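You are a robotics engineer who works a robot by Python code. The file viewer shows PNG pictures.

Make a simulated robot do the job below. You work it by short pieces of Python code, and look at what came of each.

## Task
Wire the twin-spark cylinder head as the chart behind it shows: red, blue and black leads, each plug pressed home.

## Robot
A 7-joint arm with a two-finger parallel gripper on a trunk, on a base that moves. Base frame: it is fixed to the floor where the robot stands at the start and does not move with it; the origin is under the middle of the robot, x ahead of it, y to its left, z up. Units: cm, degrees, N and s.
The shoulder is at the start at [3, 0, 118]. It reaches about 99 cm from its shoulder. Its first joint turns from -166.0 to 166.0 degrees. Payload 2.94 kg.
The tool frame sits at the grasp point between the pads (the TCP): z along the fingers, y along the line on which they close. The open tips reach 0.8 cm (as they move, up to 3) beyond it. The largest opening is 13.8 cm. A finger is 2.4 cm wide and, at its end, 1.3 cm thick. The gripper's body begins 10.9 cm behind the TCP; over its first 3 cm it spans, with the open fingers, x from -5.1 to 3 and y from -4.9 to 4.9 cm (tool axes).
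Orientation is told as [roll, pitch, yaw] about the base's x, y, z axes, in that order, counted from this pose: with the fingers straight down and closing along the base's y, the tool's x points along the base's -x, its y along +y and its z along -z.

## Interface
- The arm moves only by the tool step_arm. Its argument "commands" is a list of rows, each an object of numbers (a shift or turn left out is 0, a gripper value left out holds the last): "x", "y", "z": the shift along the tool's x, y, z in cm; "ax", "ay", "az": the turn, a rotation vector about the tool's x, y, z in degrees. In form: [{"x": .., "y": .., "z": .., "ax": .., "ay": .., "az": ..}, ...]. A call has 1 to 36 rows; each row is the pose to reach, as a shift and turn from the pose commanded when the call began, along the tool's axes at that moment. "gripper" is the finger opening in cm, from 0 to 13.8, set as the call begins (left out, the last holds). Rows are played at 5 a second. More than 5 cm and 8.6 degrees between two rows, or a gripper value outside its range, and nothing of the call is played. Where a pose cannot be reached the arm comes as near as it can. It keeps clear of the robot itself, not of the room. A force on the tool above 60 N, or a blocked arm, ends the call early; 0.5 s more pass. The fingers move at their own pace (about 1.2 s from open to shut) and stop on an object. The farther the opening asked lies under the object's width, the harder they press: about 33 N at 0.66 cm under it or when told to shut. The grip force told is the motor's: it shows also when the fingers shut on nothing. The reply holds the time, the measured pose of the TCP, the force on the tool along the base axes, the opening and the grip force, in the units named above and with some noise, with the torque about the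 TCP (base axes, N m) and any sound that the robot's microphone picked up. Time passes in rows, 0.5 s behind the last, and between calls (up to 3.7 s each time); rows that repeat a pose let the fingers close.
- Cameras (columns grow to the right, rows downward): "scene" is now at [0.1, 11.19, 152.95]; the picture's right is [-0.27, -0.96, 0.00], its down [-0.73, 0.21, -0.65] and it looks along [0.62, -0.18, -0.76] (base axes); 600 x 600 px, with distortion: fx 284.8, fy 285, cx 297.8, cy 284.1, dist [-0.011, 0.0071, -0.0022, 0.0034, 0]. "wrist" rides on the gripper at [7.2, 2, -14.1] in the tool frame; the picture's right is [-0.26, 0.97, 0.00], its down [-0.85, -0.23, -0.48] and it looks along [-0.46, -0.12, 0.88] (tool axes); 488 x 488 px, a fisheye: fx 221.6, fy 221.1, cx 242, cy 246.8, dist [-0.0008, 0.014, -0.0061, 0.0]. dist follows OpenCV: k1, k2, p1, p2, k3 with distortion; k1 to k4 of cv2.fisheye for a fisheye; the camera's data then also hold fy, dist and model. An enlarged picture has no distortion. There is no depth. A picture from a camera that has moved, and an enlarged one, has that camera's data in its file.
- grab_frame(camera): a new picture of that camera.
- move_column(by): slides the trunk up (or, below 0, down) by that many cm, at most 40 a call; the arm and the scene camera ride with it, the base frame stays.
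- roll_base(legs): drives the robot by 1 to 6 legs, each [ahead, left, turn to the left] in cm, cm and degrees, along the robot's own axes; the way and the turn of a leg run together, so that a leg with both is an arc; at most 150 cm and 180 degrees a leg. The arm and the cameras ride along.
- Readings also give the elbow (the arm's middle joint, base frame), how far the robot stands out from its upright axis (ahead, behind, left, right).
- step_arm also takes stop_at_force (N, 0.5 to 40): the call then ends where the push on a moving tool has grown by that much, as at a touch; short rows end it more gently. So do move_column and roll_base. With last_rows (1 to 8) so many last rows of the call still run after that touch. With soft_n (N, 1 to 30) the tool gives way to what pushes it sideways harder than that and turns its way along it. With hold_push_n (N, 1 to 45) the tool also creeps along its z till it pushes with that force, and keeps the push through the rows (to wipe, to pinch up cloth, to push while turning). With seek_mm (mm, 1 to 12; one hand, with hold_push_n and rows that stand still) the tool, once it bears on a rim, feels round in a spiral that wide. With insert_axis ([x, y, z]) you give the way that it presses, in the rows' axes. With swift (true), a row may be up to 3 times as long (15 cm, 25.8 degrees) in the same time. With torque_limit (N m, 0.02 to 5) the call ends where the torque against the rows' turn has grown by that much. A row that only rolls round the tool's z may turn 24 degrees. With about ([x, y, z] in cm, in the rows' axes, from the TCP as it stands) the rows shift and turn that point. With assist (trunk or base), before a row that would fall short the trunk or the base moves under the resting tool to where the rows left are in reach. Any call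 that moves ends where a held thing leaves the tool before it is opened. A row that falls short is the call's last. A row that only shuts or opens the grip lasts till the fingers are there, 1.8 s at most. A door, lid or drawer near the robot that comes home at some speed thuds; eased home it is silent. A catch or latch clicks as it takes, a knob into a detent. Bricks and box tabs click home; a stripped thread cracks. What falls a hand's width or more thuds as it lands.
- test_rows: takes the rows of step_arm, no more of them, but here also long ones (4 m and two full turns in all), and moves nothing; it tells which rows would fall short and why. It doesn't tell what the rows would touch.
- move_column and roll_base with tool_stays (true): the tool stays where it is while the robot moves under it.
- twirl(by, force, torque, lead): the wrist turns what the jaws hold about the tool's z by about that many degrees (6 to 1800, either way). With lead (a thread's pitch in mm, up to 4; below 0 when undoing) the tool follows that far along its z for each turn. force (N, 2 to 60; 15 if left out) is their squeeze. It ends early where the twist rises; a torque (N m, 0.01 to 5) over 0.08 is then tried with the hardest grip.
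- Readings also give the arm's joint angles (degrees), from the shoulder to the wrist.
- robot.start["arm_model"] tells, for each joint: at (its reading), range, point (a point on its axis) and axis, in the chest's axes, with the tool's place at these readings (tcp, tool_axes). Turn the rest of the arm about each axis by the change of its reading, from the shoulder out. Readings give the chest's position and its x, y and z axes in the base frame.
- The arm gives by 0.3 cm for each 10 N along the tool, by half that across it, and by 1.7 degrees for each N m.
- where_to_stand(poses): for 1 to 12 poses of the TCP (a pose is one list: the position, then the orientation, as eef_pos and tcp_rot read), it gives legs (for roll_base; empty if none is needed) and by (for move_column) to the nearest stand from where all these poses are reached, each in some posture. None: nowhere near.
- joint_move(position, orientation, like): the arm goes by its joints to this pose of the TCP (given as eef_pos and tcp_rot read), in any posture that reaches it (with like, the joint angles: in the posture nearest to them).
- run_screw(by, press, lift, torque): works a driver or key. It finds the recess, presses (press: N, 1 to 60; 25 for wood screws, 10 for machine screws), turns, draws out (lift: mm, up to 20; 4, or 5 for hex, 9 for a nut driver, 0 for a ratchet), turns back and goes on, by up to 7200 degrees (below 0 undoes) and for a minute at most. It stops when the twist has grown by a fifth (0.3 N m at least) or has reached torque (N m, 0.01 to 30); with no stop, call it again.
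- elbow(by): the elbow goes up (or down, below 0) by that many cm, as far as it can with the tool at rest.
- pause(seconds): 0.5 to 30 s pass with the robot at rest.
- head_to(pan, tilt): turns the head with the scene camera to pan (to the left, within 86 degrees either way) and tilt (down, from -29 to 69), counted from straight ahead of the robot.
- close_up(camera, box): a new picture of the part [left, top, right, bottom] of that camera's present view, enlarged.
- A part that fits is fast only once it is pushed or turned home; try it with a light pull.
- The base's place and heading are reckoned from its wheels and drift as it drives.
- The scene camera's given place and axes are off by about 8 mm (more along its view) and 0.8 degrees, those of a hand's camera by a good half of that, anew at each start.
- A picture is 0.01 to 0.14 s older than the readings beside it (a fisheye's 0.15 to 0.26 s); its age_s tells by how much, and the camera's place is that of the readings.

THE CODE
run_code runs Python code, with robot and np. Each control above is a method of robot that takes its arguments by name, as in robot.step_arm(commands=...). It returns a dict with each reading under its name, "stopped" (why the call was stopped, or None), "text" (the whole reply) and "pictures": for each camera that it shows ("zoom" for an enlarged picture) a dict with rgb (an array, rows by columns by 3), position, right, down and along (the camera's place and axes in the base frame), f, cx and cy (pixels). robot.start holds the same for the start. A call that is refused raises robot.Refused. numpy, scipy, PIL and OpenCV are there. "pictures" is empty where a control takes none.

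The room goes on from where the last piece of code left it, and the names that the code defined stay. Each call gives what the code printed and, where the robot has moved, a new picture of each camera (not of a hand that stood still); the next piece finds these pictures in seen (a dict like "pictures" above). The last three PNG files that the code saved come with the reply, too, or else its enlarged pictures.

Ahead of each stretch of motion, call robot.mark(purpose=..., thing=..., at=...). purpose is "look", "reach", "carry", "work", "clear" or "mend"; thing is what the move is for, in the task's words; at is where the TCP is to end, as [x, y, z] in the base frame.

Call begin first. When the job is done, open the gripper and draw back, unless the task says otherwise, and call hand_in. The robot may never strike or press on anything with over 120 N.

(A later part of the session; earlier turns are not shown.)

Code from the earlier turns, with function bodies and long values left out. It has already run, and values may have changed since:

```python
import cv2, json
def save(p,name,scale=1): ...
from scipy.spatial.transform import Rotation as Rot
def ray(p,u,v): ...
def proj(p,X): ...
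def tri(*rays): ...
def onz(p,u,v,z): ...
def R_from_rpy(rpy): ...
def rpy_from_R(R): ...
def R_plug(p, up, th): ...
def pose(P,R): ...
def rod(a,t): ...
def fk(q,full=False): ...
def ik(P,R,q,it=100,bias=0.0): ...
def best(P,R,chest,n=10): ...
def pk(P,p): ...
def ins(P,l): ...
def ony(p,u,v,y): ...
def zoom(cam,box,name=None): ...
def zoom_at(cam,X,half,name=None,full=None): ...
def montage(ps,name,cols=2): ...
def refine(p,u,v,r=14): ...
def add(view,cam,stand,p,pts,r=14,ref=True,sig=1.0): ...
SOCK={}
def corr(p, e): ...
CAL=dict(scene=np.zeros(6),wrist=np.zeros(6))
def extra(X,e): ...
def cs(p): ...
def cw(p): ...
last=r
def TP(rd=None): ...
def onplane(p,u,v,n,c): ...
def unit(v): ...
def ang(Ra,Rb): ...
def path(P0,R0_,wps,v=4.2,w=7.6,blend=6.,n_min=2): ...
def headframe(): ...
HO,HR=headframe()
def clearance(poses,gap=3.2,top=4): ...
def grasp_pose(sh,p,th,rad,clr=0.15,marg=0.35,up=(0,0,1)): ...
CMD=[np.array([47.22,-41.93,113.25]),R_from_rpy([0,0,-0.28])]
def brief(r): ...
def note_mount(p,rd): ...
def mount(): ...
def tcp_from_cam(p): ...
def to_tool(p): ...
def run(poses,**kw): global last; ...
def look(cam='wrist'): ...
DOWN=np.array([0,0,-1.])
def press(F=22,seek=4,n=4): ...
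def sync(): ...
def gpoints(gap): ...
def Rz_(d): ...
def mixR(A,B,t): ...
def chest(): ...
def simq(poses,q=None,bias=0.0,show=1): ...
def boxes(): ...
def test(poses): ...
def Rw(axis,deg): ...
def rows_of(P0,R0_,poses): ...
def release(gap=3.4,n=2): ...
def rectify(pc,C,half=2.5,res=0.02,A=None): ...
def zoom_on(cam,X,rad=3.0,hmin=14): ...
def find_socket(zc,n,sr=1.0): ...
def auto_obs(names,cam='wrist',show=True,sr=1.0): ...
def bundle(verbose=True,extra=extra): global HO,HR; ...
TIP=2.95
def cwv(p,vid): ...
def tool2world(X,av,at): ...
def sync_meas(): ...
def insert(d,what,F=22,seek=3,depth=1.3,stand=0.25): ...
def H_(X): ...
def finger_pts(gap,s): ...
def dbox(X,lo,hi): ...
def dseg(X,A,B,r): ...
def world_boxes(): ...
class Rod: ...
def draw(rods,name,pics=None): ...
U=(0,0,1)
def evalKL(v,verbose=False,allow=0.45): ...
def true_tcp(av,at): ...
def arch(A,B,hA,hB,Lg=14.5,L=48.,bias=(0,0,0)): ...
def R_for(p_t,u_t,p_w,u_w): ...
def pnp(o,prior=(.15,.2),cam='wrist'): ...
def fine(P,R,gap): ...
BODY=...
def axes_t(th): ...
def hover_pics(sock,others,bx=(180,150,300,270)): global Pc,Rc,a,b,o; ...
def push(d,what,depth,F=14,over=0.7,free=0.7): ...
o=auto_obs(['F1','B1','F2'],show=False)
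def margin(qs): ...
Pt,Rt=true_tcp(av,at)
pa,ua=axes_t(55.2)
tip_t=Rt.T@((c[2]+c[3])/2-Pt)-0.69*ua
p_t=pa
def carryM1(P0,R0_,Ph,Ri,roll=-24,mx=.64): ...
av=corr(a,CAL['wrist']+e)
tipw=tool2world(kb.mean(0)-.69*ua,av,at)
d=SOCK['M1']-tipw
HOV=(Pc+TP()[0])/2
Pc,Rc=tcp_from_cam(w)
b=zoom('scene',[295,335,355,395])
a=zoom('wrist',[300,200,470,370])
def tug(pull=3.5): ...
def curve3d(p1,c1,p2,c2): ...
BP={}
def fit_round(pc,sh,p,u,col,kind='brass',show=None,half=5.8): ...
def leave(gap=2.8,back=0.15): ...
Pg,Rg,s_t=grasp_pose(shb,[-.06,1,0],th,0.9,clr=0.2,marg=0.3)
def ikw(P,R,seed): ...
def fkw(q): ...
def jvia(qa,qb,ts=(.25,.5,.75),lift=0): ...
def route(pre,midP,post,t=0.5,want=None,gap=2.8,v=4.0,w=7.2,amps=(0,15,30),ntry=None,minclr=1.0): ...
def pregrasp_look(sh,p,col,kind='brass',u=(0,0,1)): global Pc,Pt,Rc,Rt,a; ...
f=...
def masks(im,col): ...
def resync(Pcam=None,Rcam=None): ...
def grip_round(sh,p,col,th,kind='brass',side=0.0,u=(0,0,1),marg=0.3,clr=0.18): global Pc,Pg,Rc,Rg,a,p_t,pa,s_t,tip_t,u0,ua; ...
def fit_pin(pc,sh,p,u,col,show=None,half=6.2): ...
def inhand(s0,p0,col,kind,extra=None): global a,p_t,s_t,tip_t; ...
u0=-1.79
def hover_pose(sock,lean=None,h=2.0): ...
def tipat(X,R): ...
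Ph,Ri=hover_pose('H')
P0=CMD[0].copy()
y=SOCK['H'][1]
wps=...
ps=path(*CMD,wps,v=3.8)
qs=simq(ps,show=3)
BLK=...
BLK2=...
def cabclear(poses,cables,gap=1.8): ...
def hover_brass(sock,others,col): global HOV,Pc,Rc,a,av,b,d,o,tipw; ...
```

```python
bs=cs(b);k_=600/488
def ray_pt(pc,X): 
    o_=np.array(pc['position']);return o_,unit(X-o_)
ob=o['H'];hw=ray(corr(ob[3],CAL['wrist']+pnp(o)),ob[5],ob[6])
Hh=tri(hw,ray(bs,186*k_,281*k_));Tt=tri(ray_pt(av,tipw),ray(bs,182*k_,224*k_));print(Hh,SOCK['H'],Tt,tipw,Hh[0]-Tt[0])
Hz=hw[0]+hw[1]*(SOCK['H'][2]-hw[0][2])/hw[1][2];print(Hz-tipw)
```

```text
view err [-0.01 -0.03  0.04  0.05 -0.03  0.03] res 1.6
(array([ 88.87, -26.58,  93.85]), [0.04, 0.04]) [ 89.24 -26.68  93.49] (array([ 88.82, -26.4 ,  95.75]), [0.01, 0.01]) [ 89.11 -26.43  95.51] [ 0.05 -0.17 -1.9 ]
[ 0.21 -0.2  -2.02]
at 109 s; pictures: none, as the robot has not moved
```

```python
def depth_now():
    Pc_=tcp_from_cam(look())[0];return MOUTH-(Pc_[2]+last['eef_pos'][2])/2
def enter(d,what,depth,inn,F=6):
    global MOUTH
    P0,R=CMD[0].copy(),CMD[1].copy();M=P0+d;MOUTH=HOV[2]+d[2]
    robot.mark(purpose='work',thing=what,at=[float(x) for x in M-[0,0,depth]])
    zs=[.2,.4,.65]+list(np.arange(1.0,inn+.01,.45))
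    r=run([(P0+d*[.6,.6,.22],R),(P0+d*[1,1,.45],R),(P0+d*[1,1,.66],R),(P0+d*[1,1,.85],R),(M,R)]+[(M-[0,0,z],R) for z in zs],stop_at_force=F)
    dn=depth_now();print('in by',round(dn,2));return dn
def home(depth,dn,over=1.25,F=24):
    P0,R=CMD[0].copy(),CMD[1].copy();L=depth-dn+over-max(last['wrist_force'][2],0)/19
    n=int(np.ceil(L/0.3));r=run([(P0-[0,0,L*(i+1)/n],R) for i in range(n)],stop_at_force=F)
    dn=depth_now();print('in by',round(dn,2),'of',depth);return 'snap' in r['text'] or 'click' in r['text'],dn
def after(sock):
    global a,b
    look();look('scene');a=zoom('wrist',[195,175,285,265]);b=zoom_at('scene',SOCK[sock]+[0,0,1.5],16);montage([a,b],'m1')
dn=enter(np.array([0.13,-0.2,-2.0]),'blue lead plug into H',1.8,1.0)
if dn>0.45:
    sn,dn=home(1.8,dn)
    if sn:tug()
after('H')
```

```text
t 111.2 P [87.66, -26.86, 98.23] rpy [0.5, -36.1, 1.3] F [1.4, -1.3, 3.8] gap 1.79 32.9 q [ 32.  35.  21. 110.   5.   2. -24.] err [0.07 0.18 0.55] 0.37 chest [24.11, -15.2, 118.07]
  > joints allow a turn about the tool's z of: [270.0, -230.0]
in by 0.7
t 113.1 P [87.6, -26.9, 96.78] rpy [0.3, -36.8, 1.4] F [-6.3, 0.2, 21.7] gap 1.79 32.7 q [ 32.  37.  21. 110.   4.  -0. -25.] err [0.01 0.14 1.25] 0.99 chest [23.82, -15.14, 118.15]
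  > joints allow a turn about the tool's z of: [290.0, -240.0]
  > heard: snap
in by 2.03 of 1.8
t 114.0 P [87.67, -26.73, 96.86] rpy [0.6, -35.7, 1.3] F [-1.7, -1.4, -2.3] gap 1.79 32.8 q [ 31.  37.  20. 110.   4.   1. -24.] err [0.08 0.31 0.  ] 0.36 chest [24.17, -15.15, 118.06]
  > mean force: [-1.39, -1.08, -1.02]
  > joints allow a turn about the tool's z of: [270.0, -230.0]
rose 0.08
at 114 s; pictures: scene, wrist, m1.png
```

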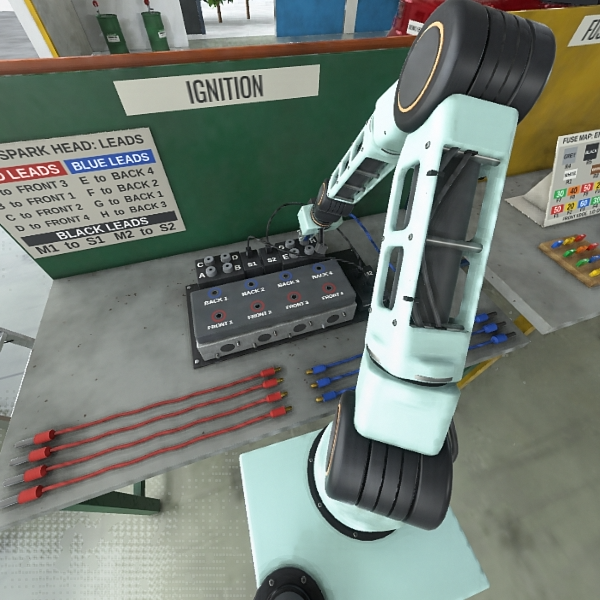

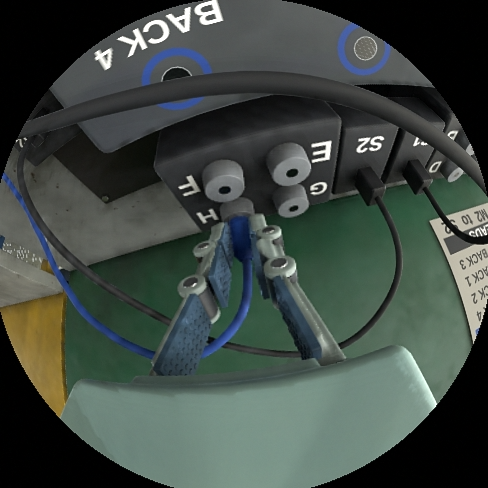

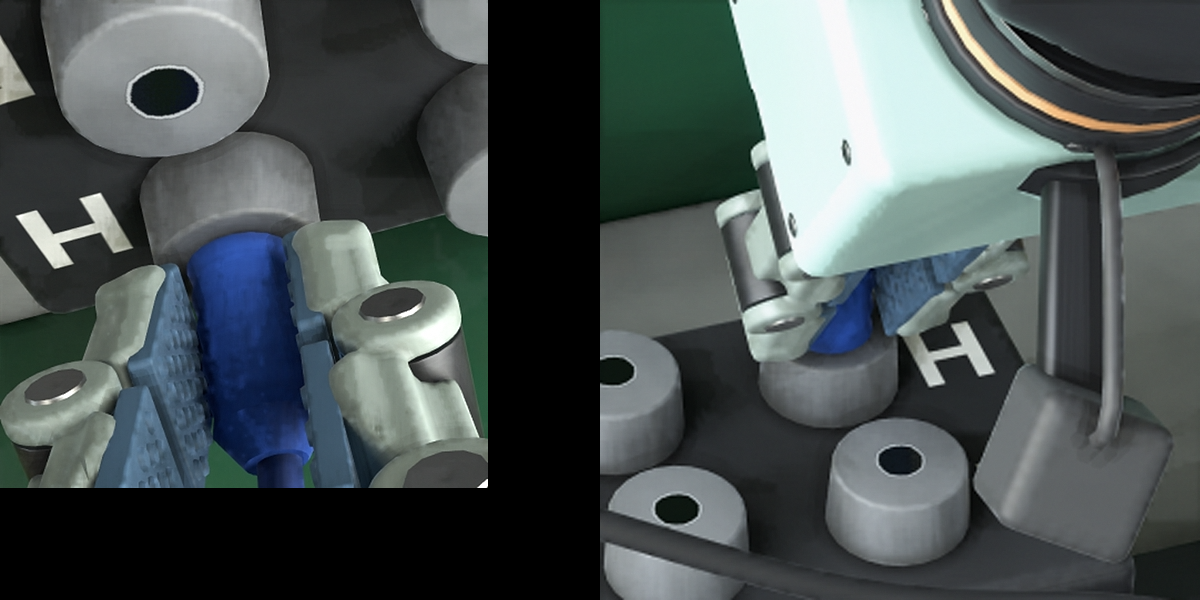

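```python
def tug(pull=5.5):
    Fz=last['wrist_force'][2];P0=CMD[0].copy();P1=P0+[0,0,(Fz+pull)/19.];z0=last['eef_pos'][2]
    r=run([(P0+(P1-P0)*.6,CMD[1])]+[(P1,CMD[1])]*3);print('rose',round(r['eef_pos'][2]-z0,2));return r
def goto_brass(sh,p,col,th,want,midP,what,prev,side=0.0,gap=2.6,back=7.5,amps=(0,15,30)):
    global f
    sh=np.array([sh[0],sh[1],80.9]);Pg,Rg,_=grasp_pose(sh,p,th,0.9,clr=0.2,marg=0.3);Pg=Pg+side*Rg[:,1]
    resync();P0,Rn=CMD[0].copy(),CMD[1].copy();A_=(P0-back*Rn[:,2]+[0,0,1],Rn)
    ps=route([A_],midP,[(Pg+[-.5,0,10],Rg),(Pg+[0,0,2.3],Rg)],want=want,gap=gap,amps=amps);print('black arches',cabclear(ps[2:],[BLK,BLK2],gap))
    if not test(ps):return False
    robot.mark(purpose='clear',thing=prev,at=[float(x) for x in A_[0]])
    leave(gap,0.1)
    robot.mark(purpose='reach',thing=what,at=[float(x) for x in Pg])
    r=run(ps)
    if r['stopped']:return False
    f=pregrasp_look(sh,p,col);return True
ok=goto_brass(BP['b2'][0],BP['b2'][1],'blue',36,[43,58,5,115,45,55,10],[64,-26,107],'blue lead, brass plug','blue lead plug in H',side=0.08)
```

```text
route 516 lean [0. 0. 0.] rows 23 margins (array([108.,  62., 119.,  22., 133.,  55., 147.]), np.float64(6.0)) end [ 56.  56.  10. 119.  31.  54.  12.] [((2.5, 21), ('finger', 'table')), ((4.3, 0), ('finger', 'towR')), ((4.8, 21), ('body', 'studs'))]
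black arches [(np.float64(1.3), 4), (np.float64(1.8), 0)]
TEST: every row is in reach
t 114.9 P [87.66, -26.69, 96.91] rpy [0.7, -36.1, 1.2] F [1.3, -0.5, -0.5] gap 2.56 0.1 q [ 32.  37.  21. 110.   4.   1. -25.] err [0.03 0.02 0.18] 0.35 chest [24.17, -15.14, 118.08]
  > joints allow a turn about the tool's z of: [270.0, -230.0]
t 119.9 P [52.95, -21.36, 85.01] rpy [0.3, 54.1, -88.0] F [0.3, -0.7, -0.4] gap 2.56 0.1 q [ 56.  57.  10. 118.  30.  54.  12.] err [ 0.4  -0.22 -0.19] 0.23 chest [24.03, -15.14, 118.01]
  > joints allow a turn about the tool's z of: [190.0, -260.0]
[rows 117 60 44 body 1.67 pin 0.754 ] (array([ 52.68, -17.94,  80.9 ]), array([-0.03,  1.  ,  0.  ]), array([ 52.63, -16.14,  80.9 ])) tcp err [ 0.31 -0.12 -0.29] [ 0.4  -0.22 -0.19]
at 120 s; pictures: scene, wrist, m1.png
```

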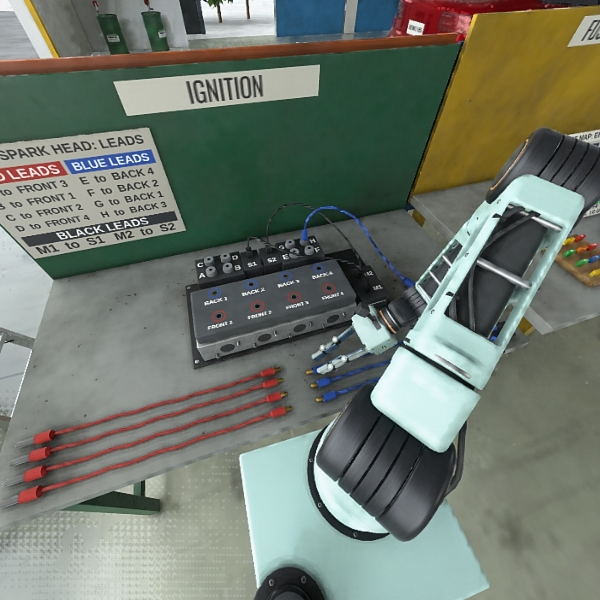

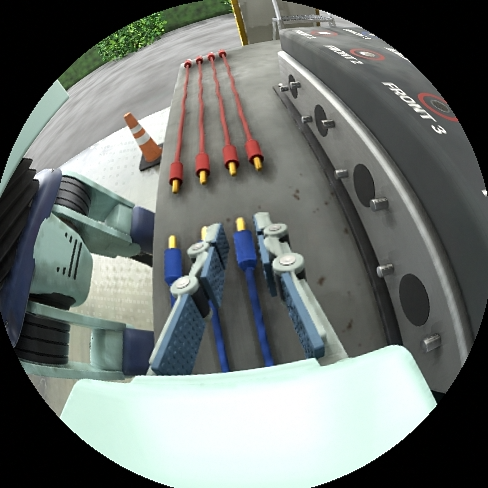

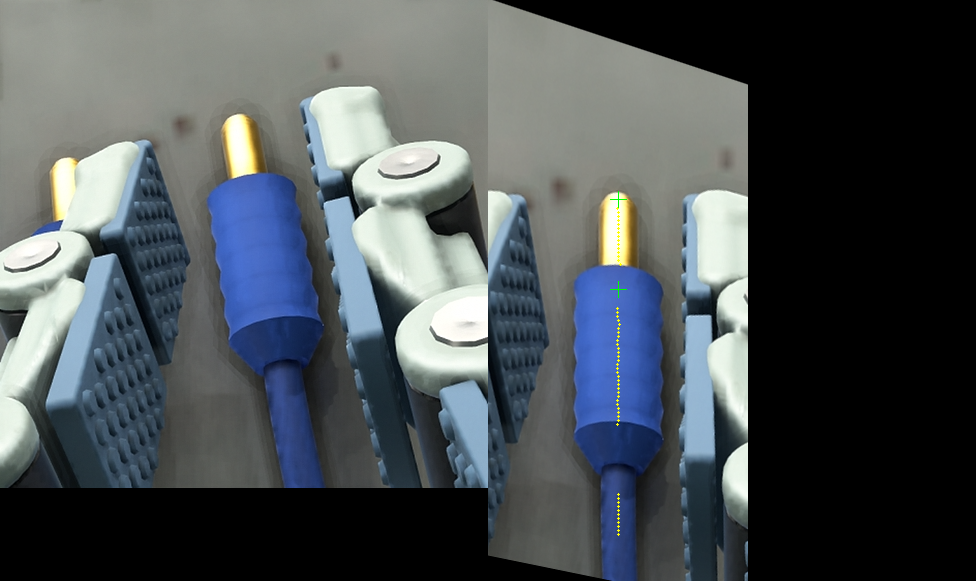

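```python
def carry_brass(sock,col,others,pre=None,mids=None,want=None):
    global Ph,Ri,ps
    Ph,Ri=hover_pose(sock);P0=CMD[0].copy();x,y=SOCK[sock][:2];tp=P0+Rg@tip_t
    mids=mids or [((60,(tp[1]+y)/2,103),.4),((75,y,105),.85),((x-3.7,y,98.5),1)]
    wps=[(P0+[0,0,9],Rg)]+[tipat(X,mixR(Rg,Ri,t)) for X,t in mids]+[(Ph,Ri)]
    ps=path(*CMD,wps,v=3.8);qs=simq(ps,show=0);print(len(ps),margin(qs),qs[-1].round(),clearance(ps[1:],1.8,2),cabclear(ps+[(Ph-[0,0,3.8],Ri)],[BLK,BLK2]))
    if margin(qs)[0].min()<4 or not test(ps):return False
    robot.mark(purpose='carry',thing='%s lead plug to %s'%(col,sock),at=[float(x) for x in Ph-[0,0,3.8]])
    r=run(ps)
    if r['stopped']:return False
    hover_brass(sock,others,col);return True
if grip_round(f[0],f[1],'blue',36,side=0.05,clr=0.22):
    print('u0',u0)
    if 1.65<last['finger_gap']<1.95: carry_brass('G','blue',['E','F'])
```

```text
t 121.7 P [52.56, -21.31, 83.19] rpy [0.3, 53.9, -87.9] F [0.7, -0.1, 0.0] gap 2.56 0.1 q [ 56.  60.  10. 117.  30.  52.  11.] err [-0.31  0.07  0.27] 0.31 chest [24.04, -15.15, 118.01]
  > joints allow a turn about the tool's z of: [190.0, -260.0]
t 122.7 P [52.58, -21.32, 83.21] rpy [0.3, 53.9, -87.9] F [-0.3, -0.1, -0.4] gap 1.78 32.9 q [ 56.  60.  10. 117.  30.  52.  11.] err [-0.29  0.06  0.29] 0.31 chest [24.04, -15.14, 118.01]
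  > mean force: [0.09, 0.15, 0.67]
  > joints allow a turn about the tool's z of: [190.0, -260.0]
[pin rows 42 width 0.733 cable rows 22 ] in hand: shoulder a 3.51 y 0.08 u -2.25 tip y 0.05 skew -1.0 lead 3.09
u0 -2.246098023799183
23 (array([108.,  61., 118.,  22., 134.,  54., 155.]), np.float64(8.0)) [ 24.  29.  18. 113.   2.   3. -15.] [((4.2, 21), ('finger', 'towR')), ((4.8, 0), ('finger', 'table'))] [(np.float64(2.8), 23), (np.float64(2.5), 22)]
TEST: every row is in reach
t 127.7 P [86.81, -22.33, 100.61] rpy [1.5, -36.0, 0.4] F [0.7, -1.1, -0.1] gap 1.78 32.6 q [ 25.  30.  18. 113.   5.   3. -18.] err [-0.05 -0.25 -0.19] 0.44 chest [24.05, -15.14, 117.97]
  > joints allow a turn about the tool's z of: [260.0, -230.0]
G 114 [ 0.18 -0.04]; E 118 [ 0.14 -0.02]; F 103 [0.14 0.  ]; 
[pin rows 43 width 0.714 cable rows 25 ] in hand: shoulder a 3.54 y 0.08 u -2.25 tip y 0.10 skew 0.8 lead 3.09
view err [-0.01 -0.06 -0.1   0.07  0.   -0.02] res 0.6
d [ 0.14  0.16 -1.73] plug axis [-0.    0.03 -1.  ] scene px of tip [193.4  229.78]
at 128 s; pictures: scene, wrist, obs.png, m1.png
```

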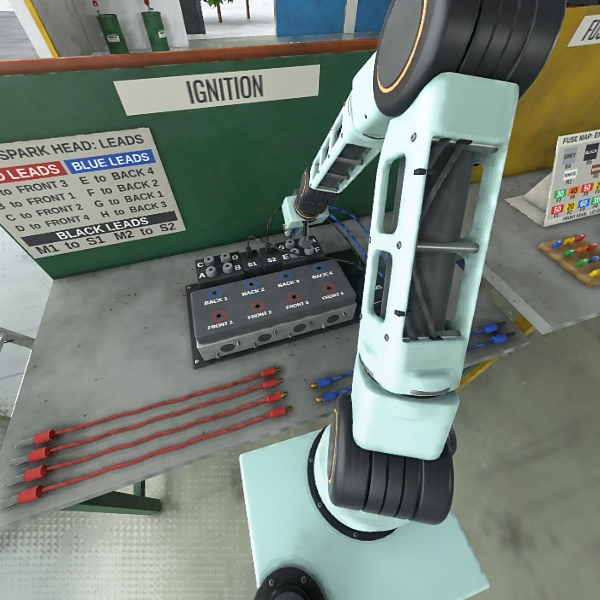

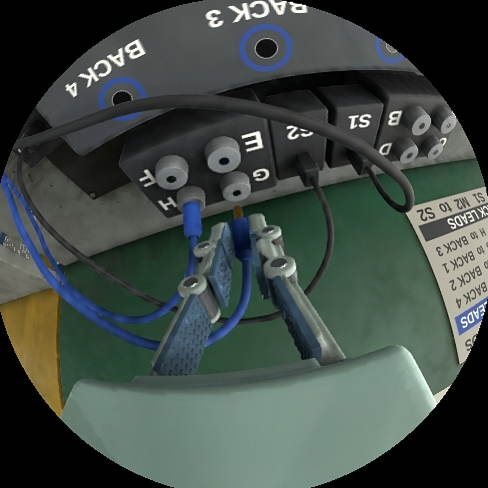

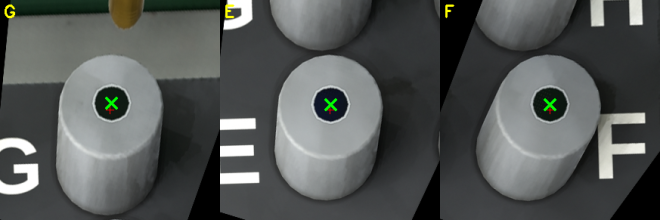

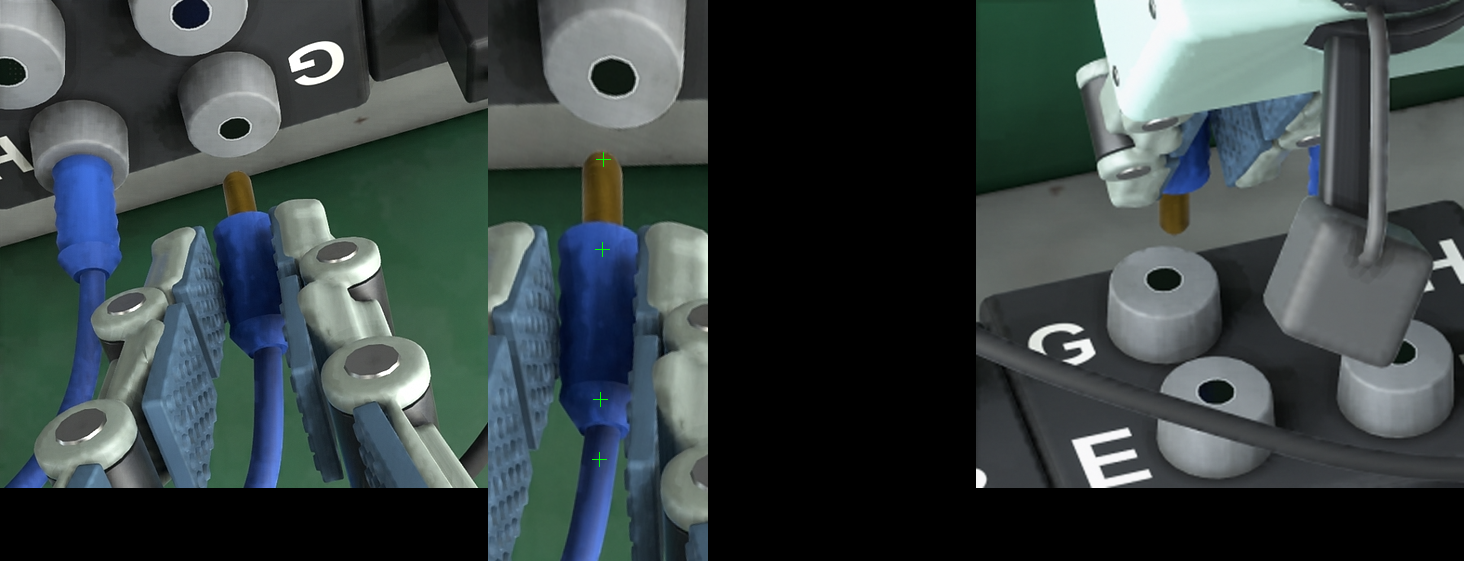

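```python
def settle():
    global last
    last=robot.pause(seconds=0.5);brief(last)
settle();hover_brass('G',['E','F'],'blue')
```

```text
t 132.3 P [86.78, -22.35, 100.59] rpy [1.6, -36.1, 0.4] F [-0.2, 0.0, -0.8] gap 1.78 32.6 q [ 25.  30.  18. 113.   5.   3. -18.] err [-0.08 -0.27 -0.21] 0.45 chest [24.04, -15.15, 117.97]
  > mean force: [-0.14, -0.14, -0.22]
G 116 [0.18 0.06]; E 110 [0.18 0.04]; F 104 [0.18 0.04]; 
[pin rows 43 width 0.714 cable rows 28 ] in hand: shoulder a 3.54 y 0.07 u -2.25 tip y 0.10 skew 1.0 lead 3.09
view err [-0.07 -0.07 -0.08  0.04 -0.05  0.  ] res 0.3
d [ 0.13  0.22 -1.7 ] plug axis [-0.    0.04 -1.  ] scene px of tip [195.57 230.18]
at 133 s; pictures: scene, wrist, obs.png, m1.png
```

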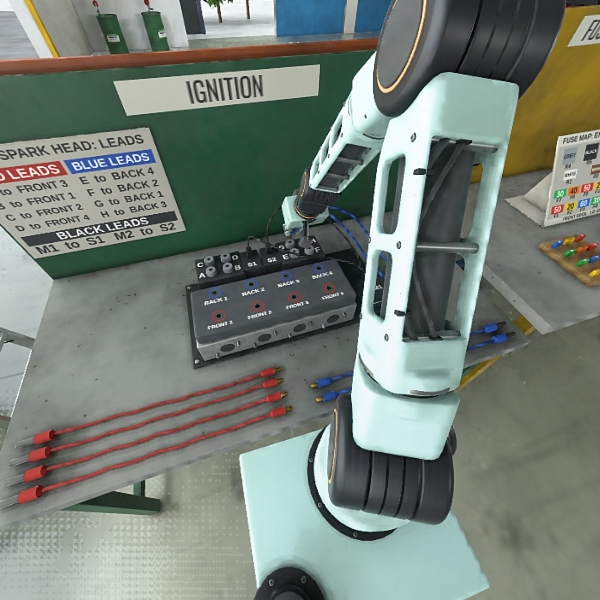

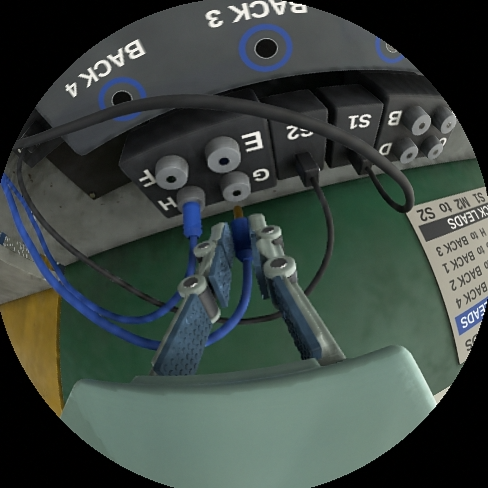

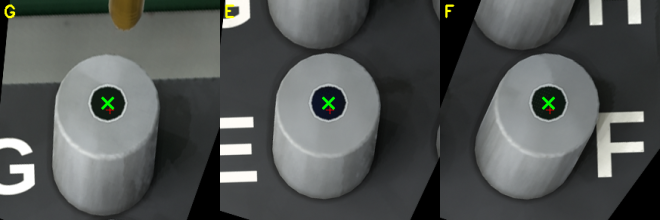

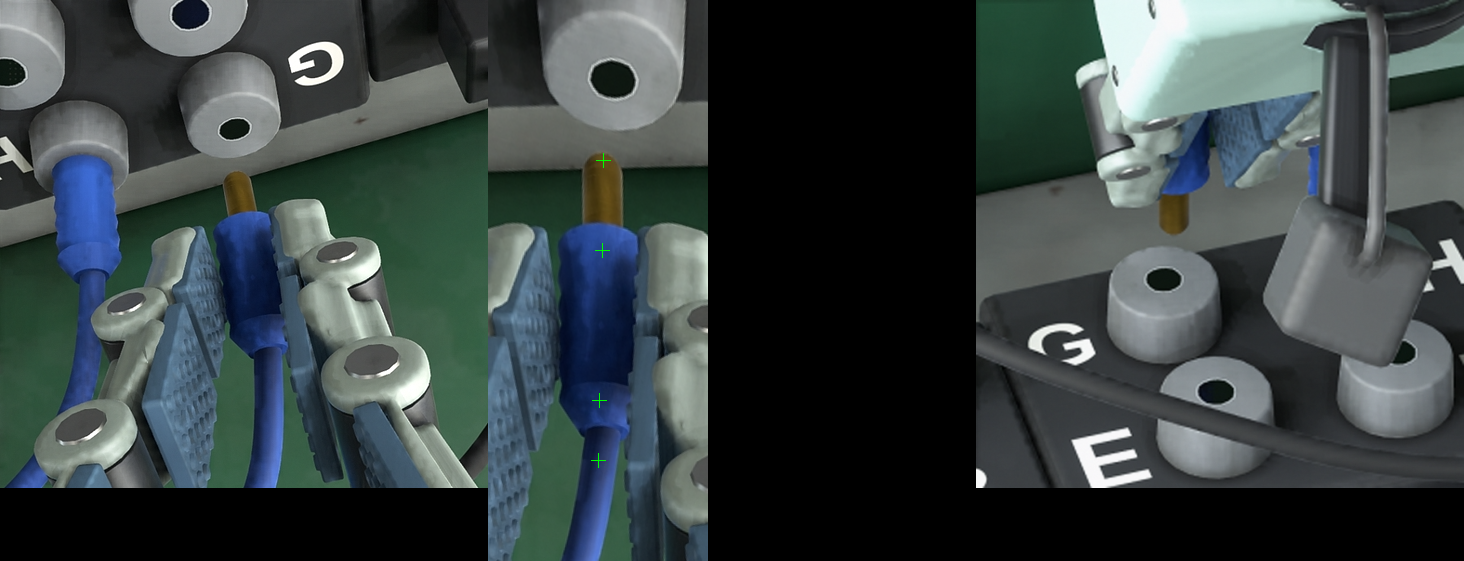

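```python
def finish(d,what,sock,depth=1.8,inn=1.0):
    dn=enter(np.array(d,float),what,depth,inn);sn=False
    if dn>0.45:
        sn,dn=home(depth,dn)
        if sn:tug()
    after(sock);return sn
sn=finish([0.17,0.23,-1.72],'blue lead plug into G','G')
```

```text
t 135.2 P [87.06, -22.02, 98.75] rpy [1.5, -35.7, 0.4] F [-1.0, -0.2, -0.3] gap 1.78 33.2 q [ 23.  32.  17. 113.   5.   1. -18.] err [ 0.03 -0.17  0.  ] 0.56 chest [24.03, -15.15, 117.96]
  > joints allow a turn about the tool's z of: [350.0, -320.0]
  > stopped in row 9: the force on the tool changed by as much as was asked; the commanded pose now lies on the row's line, as far along as the tool got
  STOPPED stopped in row 9: the force on the tool changed by as much as was asked; the commanded pose now lies on the row's line, as far along as the tool got
in by 0.1
at 135 s; pictures: scene, wrist, m1.png
```

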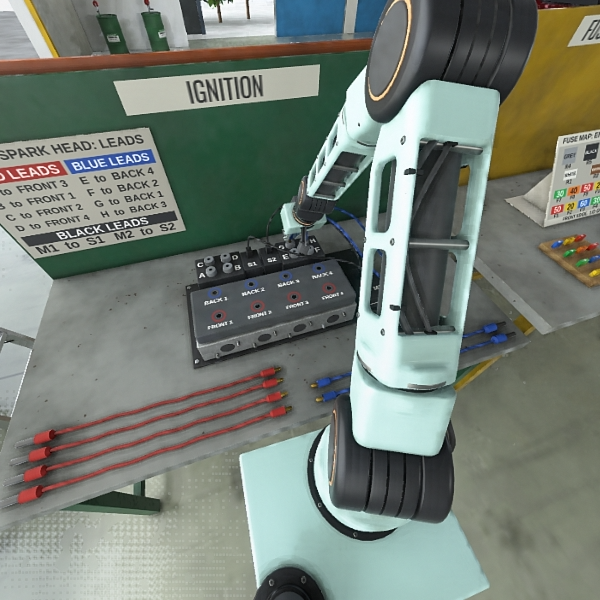

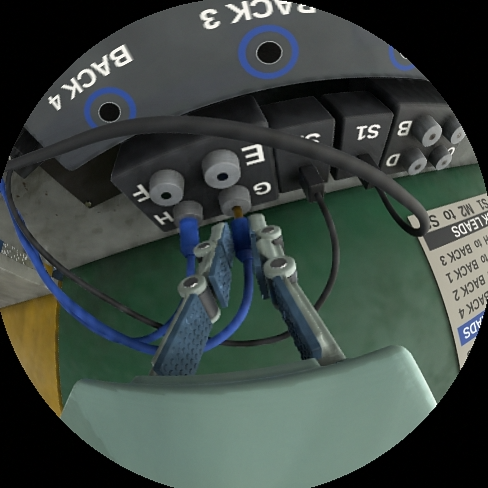

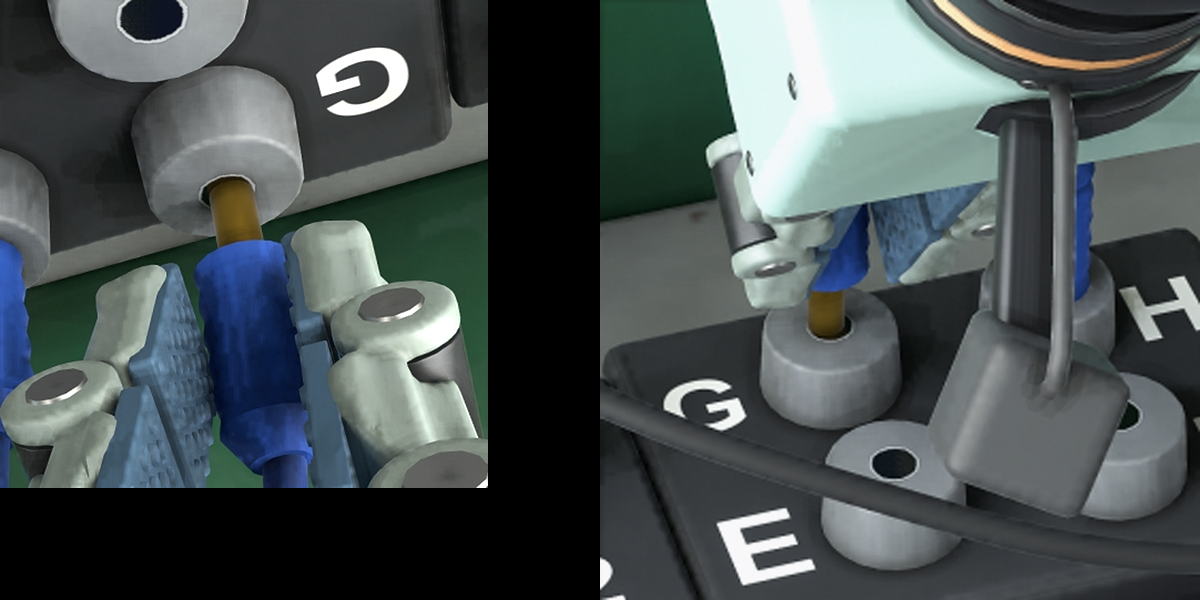

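```python
P0,R=CMD[0].copy(),CMD[1].copy();dn=0.15;M=P0+[-0.08,-0.08,0]
r=run([(M-[0,0,z],R) for z in(0.05,.25,.5,.75,1.0)],stop_at_force=12);dn=depth_now();print(dn)
if dn>0.45:
    sn,dn=home(1.8,dn)
    if sn:tug()
after('G')
```

```text
t 136.6 P [86.91, -22.11, 97.86] rpy [1.4, -36.1, 0.4] F [-3.6, -0.8, 3.3] gap 1.78 33.0 q [ 23.  33.  16. 114.   5.  -0. -18.] err [-0.04 -0.18  0.11] 0.45 chest [24.01, -15.28, 118.18]
  > joints allow a turn about the tool's z of: [280.0, -250.0]
1.0215111138978017
t 138.3 P [86.95, -22.06, 96.98] rpy [1.2, -37.5, 0.6] F [-7.2, 0.3, 22.5] gap 1.78 32.6 q [ 24.  35.  17. 114.   4.  -4. -18.] err [-0.   -0.13  1.08] 1.49 chest [23.83, -15.17, 118.15]
  > joints allow a turn about the tool's z of: [310.0, -250.0]
  > heard: snap
in by 1.91 of 1.8
t 139.2 P [86.89, -22.05, 97.11] rpy [1.4, -35.7, 0.4] F [0.6, -0.9, -5.8] gap 1.78 32.9 q [ 23.  34.  16. 114.   4.  -1. -18.] err [-0.06 -0.12 -0.26] 0.56 chest [24.28, -15.28, 118.07]
  > mean force: [0.84, -0.92, -5.2]
  > joints allow a turn about the tool's z of: [310.0, -250.0]
rose 0.13
at 139 s; pictures: scene, wrist, m1.png
```

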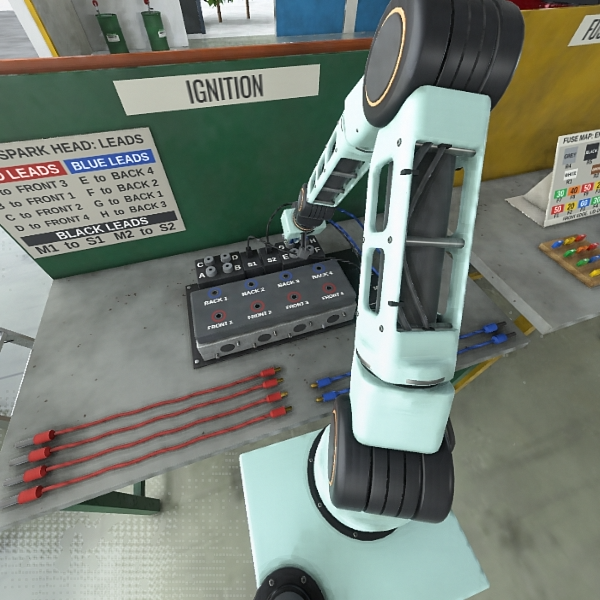

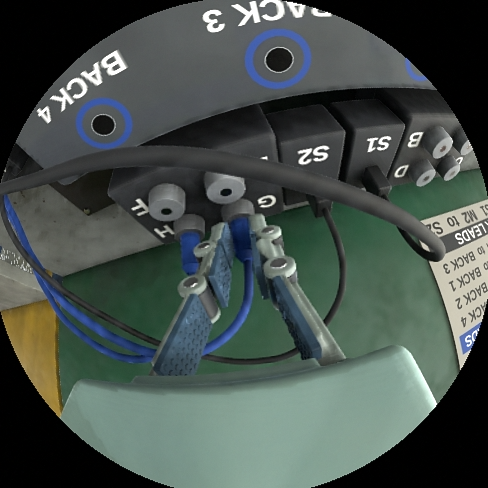

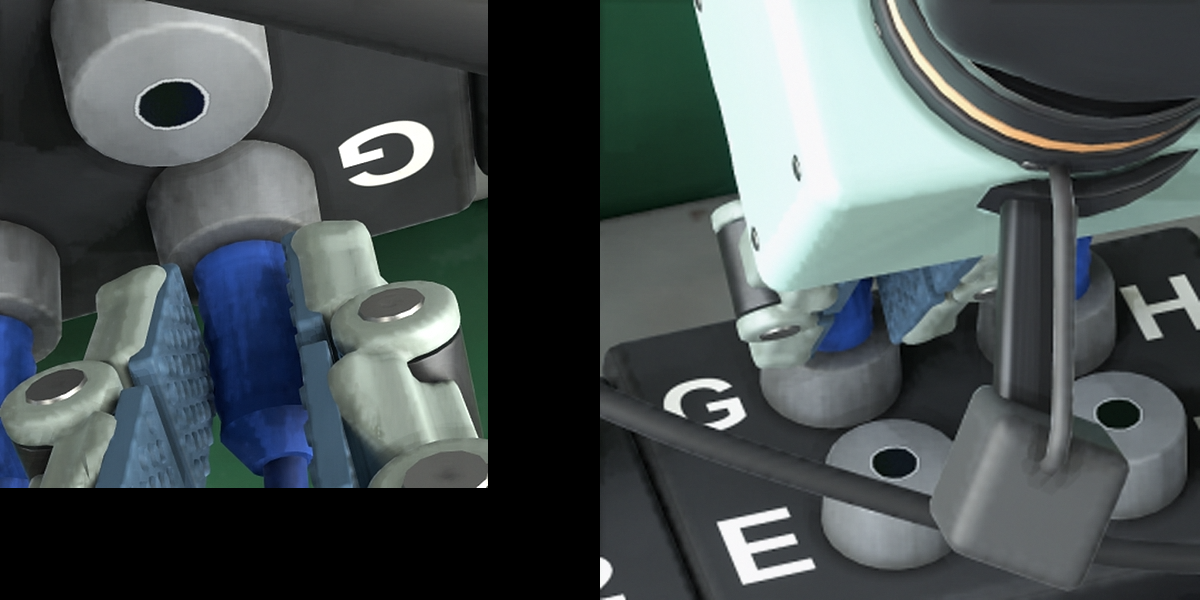

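```python
b=zoom('scene',[245,355,310,420]);bs=cs(b);ims=[];RP={}
for n,s in dict(r1=(55.2,-8.4),r2=(52.3,-7.9),r3=(48.6,-8.0),r4=(44.9,-8.1)).items():
    RP[n]=fit_round(bs,[*s,80.9],[0,-1,0],[0,0,1],'red',show=ims);print(n,RP[n][:2])
montage([b]+ims[:2],'m1',3)
RL=[[(55.3,-4.7,81),(55.2,20,80.4),(54.5,44,81),(54.4,48,81)],[(52.3,-4.3,81),(51.7,20,80.4),(50.8,44,81),(50.7,48,81)],[(48.6,-4.3,81),(48,20,80.4),(47.1,44,81),(47,48,81)],[(44.9,-4.3,81),(44.3,20,80.4),(43.4,44,81),(43.3,48,81)]]
out=[]
for pts,n,col,via in zip(RL,'CDAB',((255,0,0),(0,160,0),(0,0,255),(200,120,0)),([(62,5,108),(78,7,108)],[(62,-3,108),(78,-2,108)],[(55,-8,108),(72,-3,108)],[(48,-18,108),(68,-10,108)])):
    T_=SOCK[n]+[0,0,3.6];p0=np.array(pts[0])
    for Lg,mp in((13,80),):
        rd=Rod(pts,Lg,mp,.6,1.1,5).follow([(p0+[0,0,10],(0,1,0)),(np.array(via[0]),(0,.8,.5)),(np.array(via[1]),(0,.2,1)),(T_+[-1,0,4],U),(T_,U)],1.5);print(n,rd.plug());out.append((np.r_[[rd.x0],rd.X]-[0,25,0],col))
draw([(X+[0,25,0],c_) for X,c_ in out],'sim')
```

```text
[rows 117 67 44 body 1.72 pin 0.789 ] r1 (array([55.37, -8.05, 80.9 ]), array([ 0.04, -1.  ,  0.  ]))
[rows 117 67 44 body 1.73 pin 0.782 ] r2 (array([52.39, -7.99, 80.9 ]), array([ 0.03, -1.  ,  0.  ]))
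[rows 117 66 44 body 1.72 pin 0.776 ] r3 (array([48.69, -8.1 , 80.9 ]), array([ 0.03, -1.  ,  0.  ]))
[rows 117 66 44 body 1.73 pin 0.768 ] r4 (array([44.99, -8.2 , 80.9 ]), array([ 0.03, -1.  ,  0.  ]))
C (array([61.6, 35.3, 80.7]), array([-0.62,  0.76, -0.18]))
D (array([59.1, 28.2, 80.7]), array([-0.68,  0.71, -0.18]))
A (array([52.5, 28.8, 80.6]), array([-0.74,  0.66, -0.13]))
B (array([48.8, 21.1, 80.8]), array([-0.82,  0.54, -0.2 ]))
at 139 s; pictures: m1.png, sim.png
```

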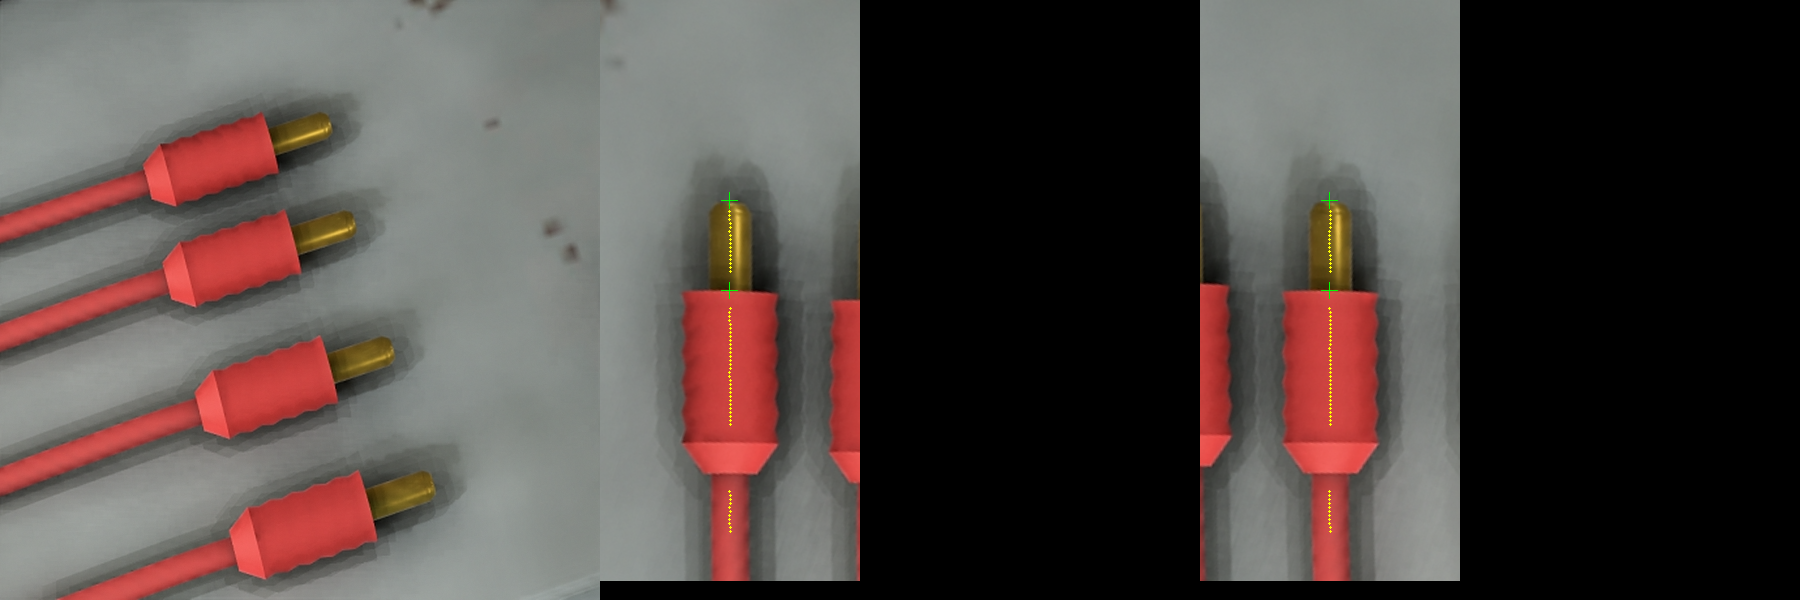

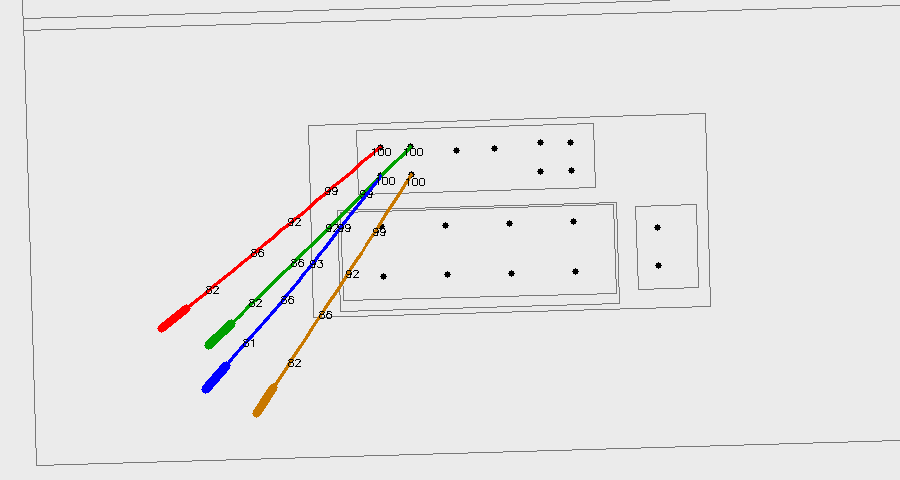

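```python
def grip_round(sh,p,col,th,kind='brass',side=0.0,u=(0,0,1),marg=0.3):
    """from the pre-grasp: go down till the finger tips just touch the bench, close, measure the grip"""
    global Pg,Rg,s_t,tip_t,p_t,pa,ua,u0,a,Pc,Rc
    rad=0.9 if kind=='brass' else 1.05;sh=np.array(sh)
    Pg,Rg,s0=grasp_pose(sh,p,th,rad,clr=0.0,marg=marg,up=u);Pg=Pg+side*Rg[:,1]
    tgt=CMD[0]+(Pg-Pt);P0,R0_=CMD[0].copy(),CMD[1].copy();h=P0[2]-tgt[2];zz=tgt[2]
    ps=[(np.r_[P0[:2]+(tgt-P0)[:2]*s,zz+z],mixR(R0_,Rg,s)) for s,z in((.7,h-.2),(1,h*.72),(1,h*.52),(1,h*.34),(1,h*.18),(1,.15),(1,-.05),(1,-.25),(1,-.45),(1,-.65))]
    r=run(ps,stop_at_force=3)
    hz=r['eef_pos'][2]-Pg[2];print('height over nominal touch',round(hz,2))
    if hz>0.5:print('BLOCKED');look();a=zoom('wrist',[180,170,310,300]);save(a,'a.png');return False
    r=run([(CMD[0]+[0,0,.05],CMD[1].copy())]*2,gripper=0.0)
    w=look();Pc,Rc=tcp_from_cam(w);Rg=CMD[1].copy()
    pa,ua=axes_t(th);u0=s0@ua-0.07
    if kind=='brass':inhand(s0,pa,col,kind)
    else:inhand_grey(s0,col)
    return True
ok=goto_brass(RP['r1'][0],RP['r1'][1],'red',36,[-60,62,-10,108,-28,58,-20],[64,-10,107],'red lead, brass plug','blue lead plug in G',side=-0.42)
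```

```text
route 690 lean [-11.  11.   0.] rows 24 margins (array([125.,  60., 127.,  26., 117.,  41., 154.]), np.float64(9.0)) end [-39.  58.  13. 111. -47.  70.  -1.] [((1.6, 22), ('body', 'studs')), ((2.5, 22), ('finger', 'studs')), ((2.5, 22), ('finger', 'table'))]
black arches [(np.float64(0.3), 4), (np.float64(4.8), 0)]
TEST: every row is in reach
t 140.0 P [86.91, -22.04, 97.2] rpy [1.1, -36.2, 0.6] F [1.4, 0.6, 0.7] gap 2.61 0.0 q [ 23.  34.  16. 114.   4.  -2. -18.] err [-0.01 -0.    0.24] 0.42 chest [24.08, -15.33, 118.04]
  > joints allow a turn about the tool's z of: [310.0, -250.0]
t 145.2 P [55.75, -4.68, 85.66] rpy [-0.1, 54.1, 92.8] F [0.3, 0.9, -0.1] gap 2.61 0.0 q [-38.  58.  14. 111. -48.  70.  -1.] err [ 0.11 -0.03  0.46] 0.39 chest [24.08, -15.33, 118.04]
  > joints allow a turn about the tool's z of: [260.0, -190.0]
[rows 100 60 44 body 1.59 pin 0.736 ] (array([55.38, -7.96, 80.9 ]), array([ 0.02, -1.  ,  0.  ]), array([55.41, -9.76, 80.9 ])) tcp err [ 0.03 -0.01  0.28] [ 0.11 -0.03  0.46]
at 145 s; pictures: scene, wrist, m1.png
```

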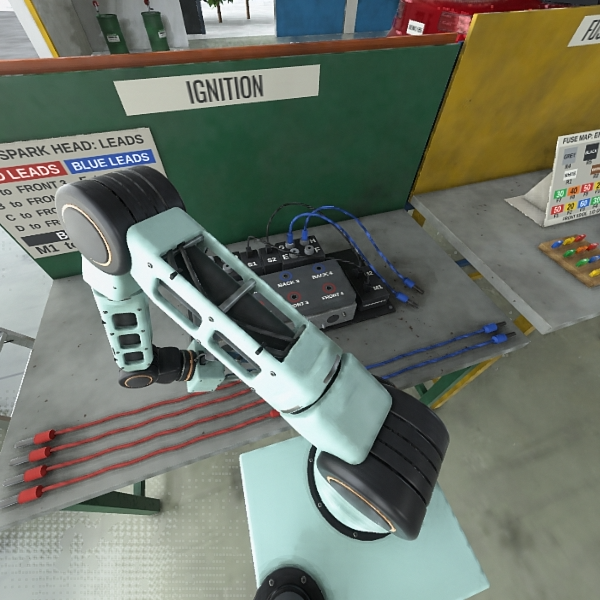

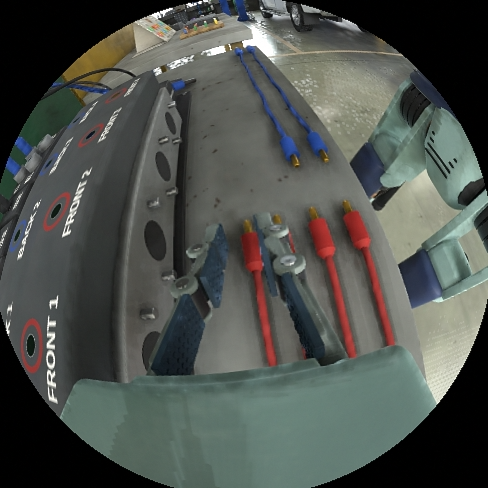

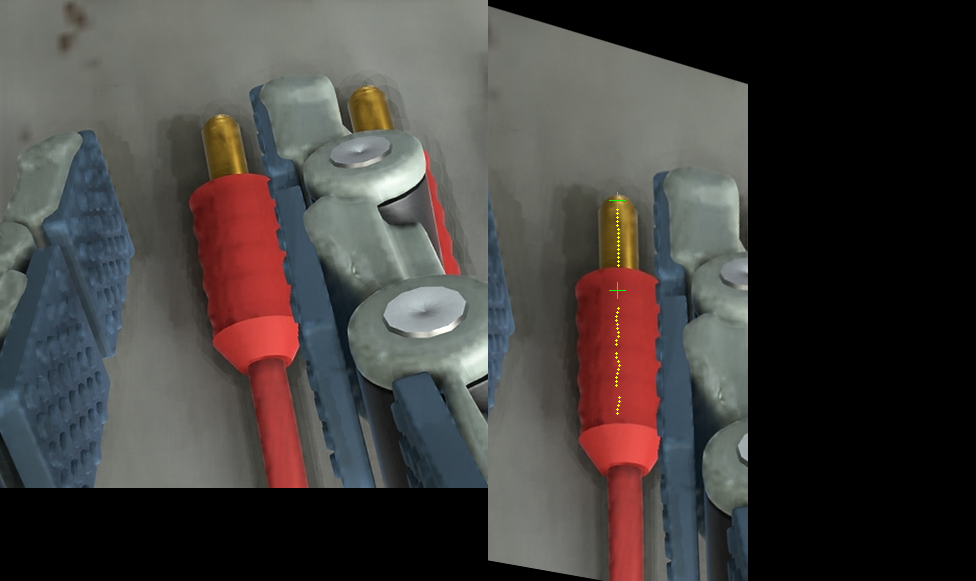

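```python
if grip_round(f[0]+[-.03,0,0],[0.035,-1,0],'red',36,side=-0.36):
    if 1.65<last['finger_gap']<1.95: carry_brass('C','red',['A','B','D'],mids=[((59,0,103),.4),((76,5,104),.85),((85,3.2,98.5),1)])
```

```text
t 147.4 P [55.77, -4.64, 82.71] rpy [-0.1, 54.0, 92.4] F [0.4, 0.8, 0.8] gap 2.61 0.1 q [-39.  62.  13. 109. -49.  69.   0.] err [ 0.21 -0.09  0.  ] 0.48 chest [24.08, -15.33, 118.03]
  > joints allow a turn about the tool's z of: [250.0, -190.0]
  > stopped in row 8: the force on the tool changed by as much as was asked; the commanded pose now lies on the row's line, as far along as the tool got
  STOPPED stopped in row 8: the force on the tool changed by as much as was asked; the commanded pose now lies on the row's line, as far along as the tool got
height over nominal touch 0.01
t 148.4 P [55.76, -4.65, 82.71] rpy [-0.1, 54.0, 92.4] F [-0.3, -0.2, -0.4] gap 1.78 32.5 q [-39.  62.  13. 109. -49.  69.   0.] err [ 0.2  -0.1  -0.05] 0.48 chest [24.08, -15.34, 118.04]
  > joints allow a turn about the tool's z of: [250.0, -190.0]
[pin rows 42 width 0.733 cable rows 37 ] in hand: shoulder a 3.51 y 0.05 u -1.87 tip y 0.00 skew -1.5 lead 3.09
22 (array([126.,  58., 129.,  32., 116.,  41., 107.]), np.float64(11.0)) [-29.  31.  -9. 109. -46.   9.  65.] [((3.1, 0), ('finger', 'studs')), ((3.3, 0), ('body', 'studs'))] [(np.float64(8.6), 22), (np.float64(14.4), 22)]
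TEST: every row is in reach
t 153.3 P [86.48, 2.81, 100.95] rpy [1.7, -36.2, 0.8] F [-1.0, -0.5, -0.5] gap 1.78 32.9 q [-30.  31. -10. 109. -44.   8.  63.] err [-0.02 -0.1   0.15] 0.31 chest [24.08, -15.34, 118.04]
  > joints allow a turn about the tool's z of: [210.0, -260.0]
C 123 [0.28 0.04]; A 131 [ 0.12 -0.02]; B 103 [ 0.13 -0.05]; D 117 [ 0.15 -0.01]; 
[pin rows 43 width 0.713 cable rows 38 ] in hand: shoulder a 3.53 y 0.05 u -1.87 tip y -0.02 skew -2.0 lead 3.09
view err [-0.02 -0.1   0.04  0.05 -0.06 -0.02] res 1.4
d [ 0.05  0.04 -2.1 ] plug axis [ 0.   -0.01 -1.  ] scene px of tip [176.68 214.69]
at 154 s; pictures: scene, wrist, obs.png, m1.png
```

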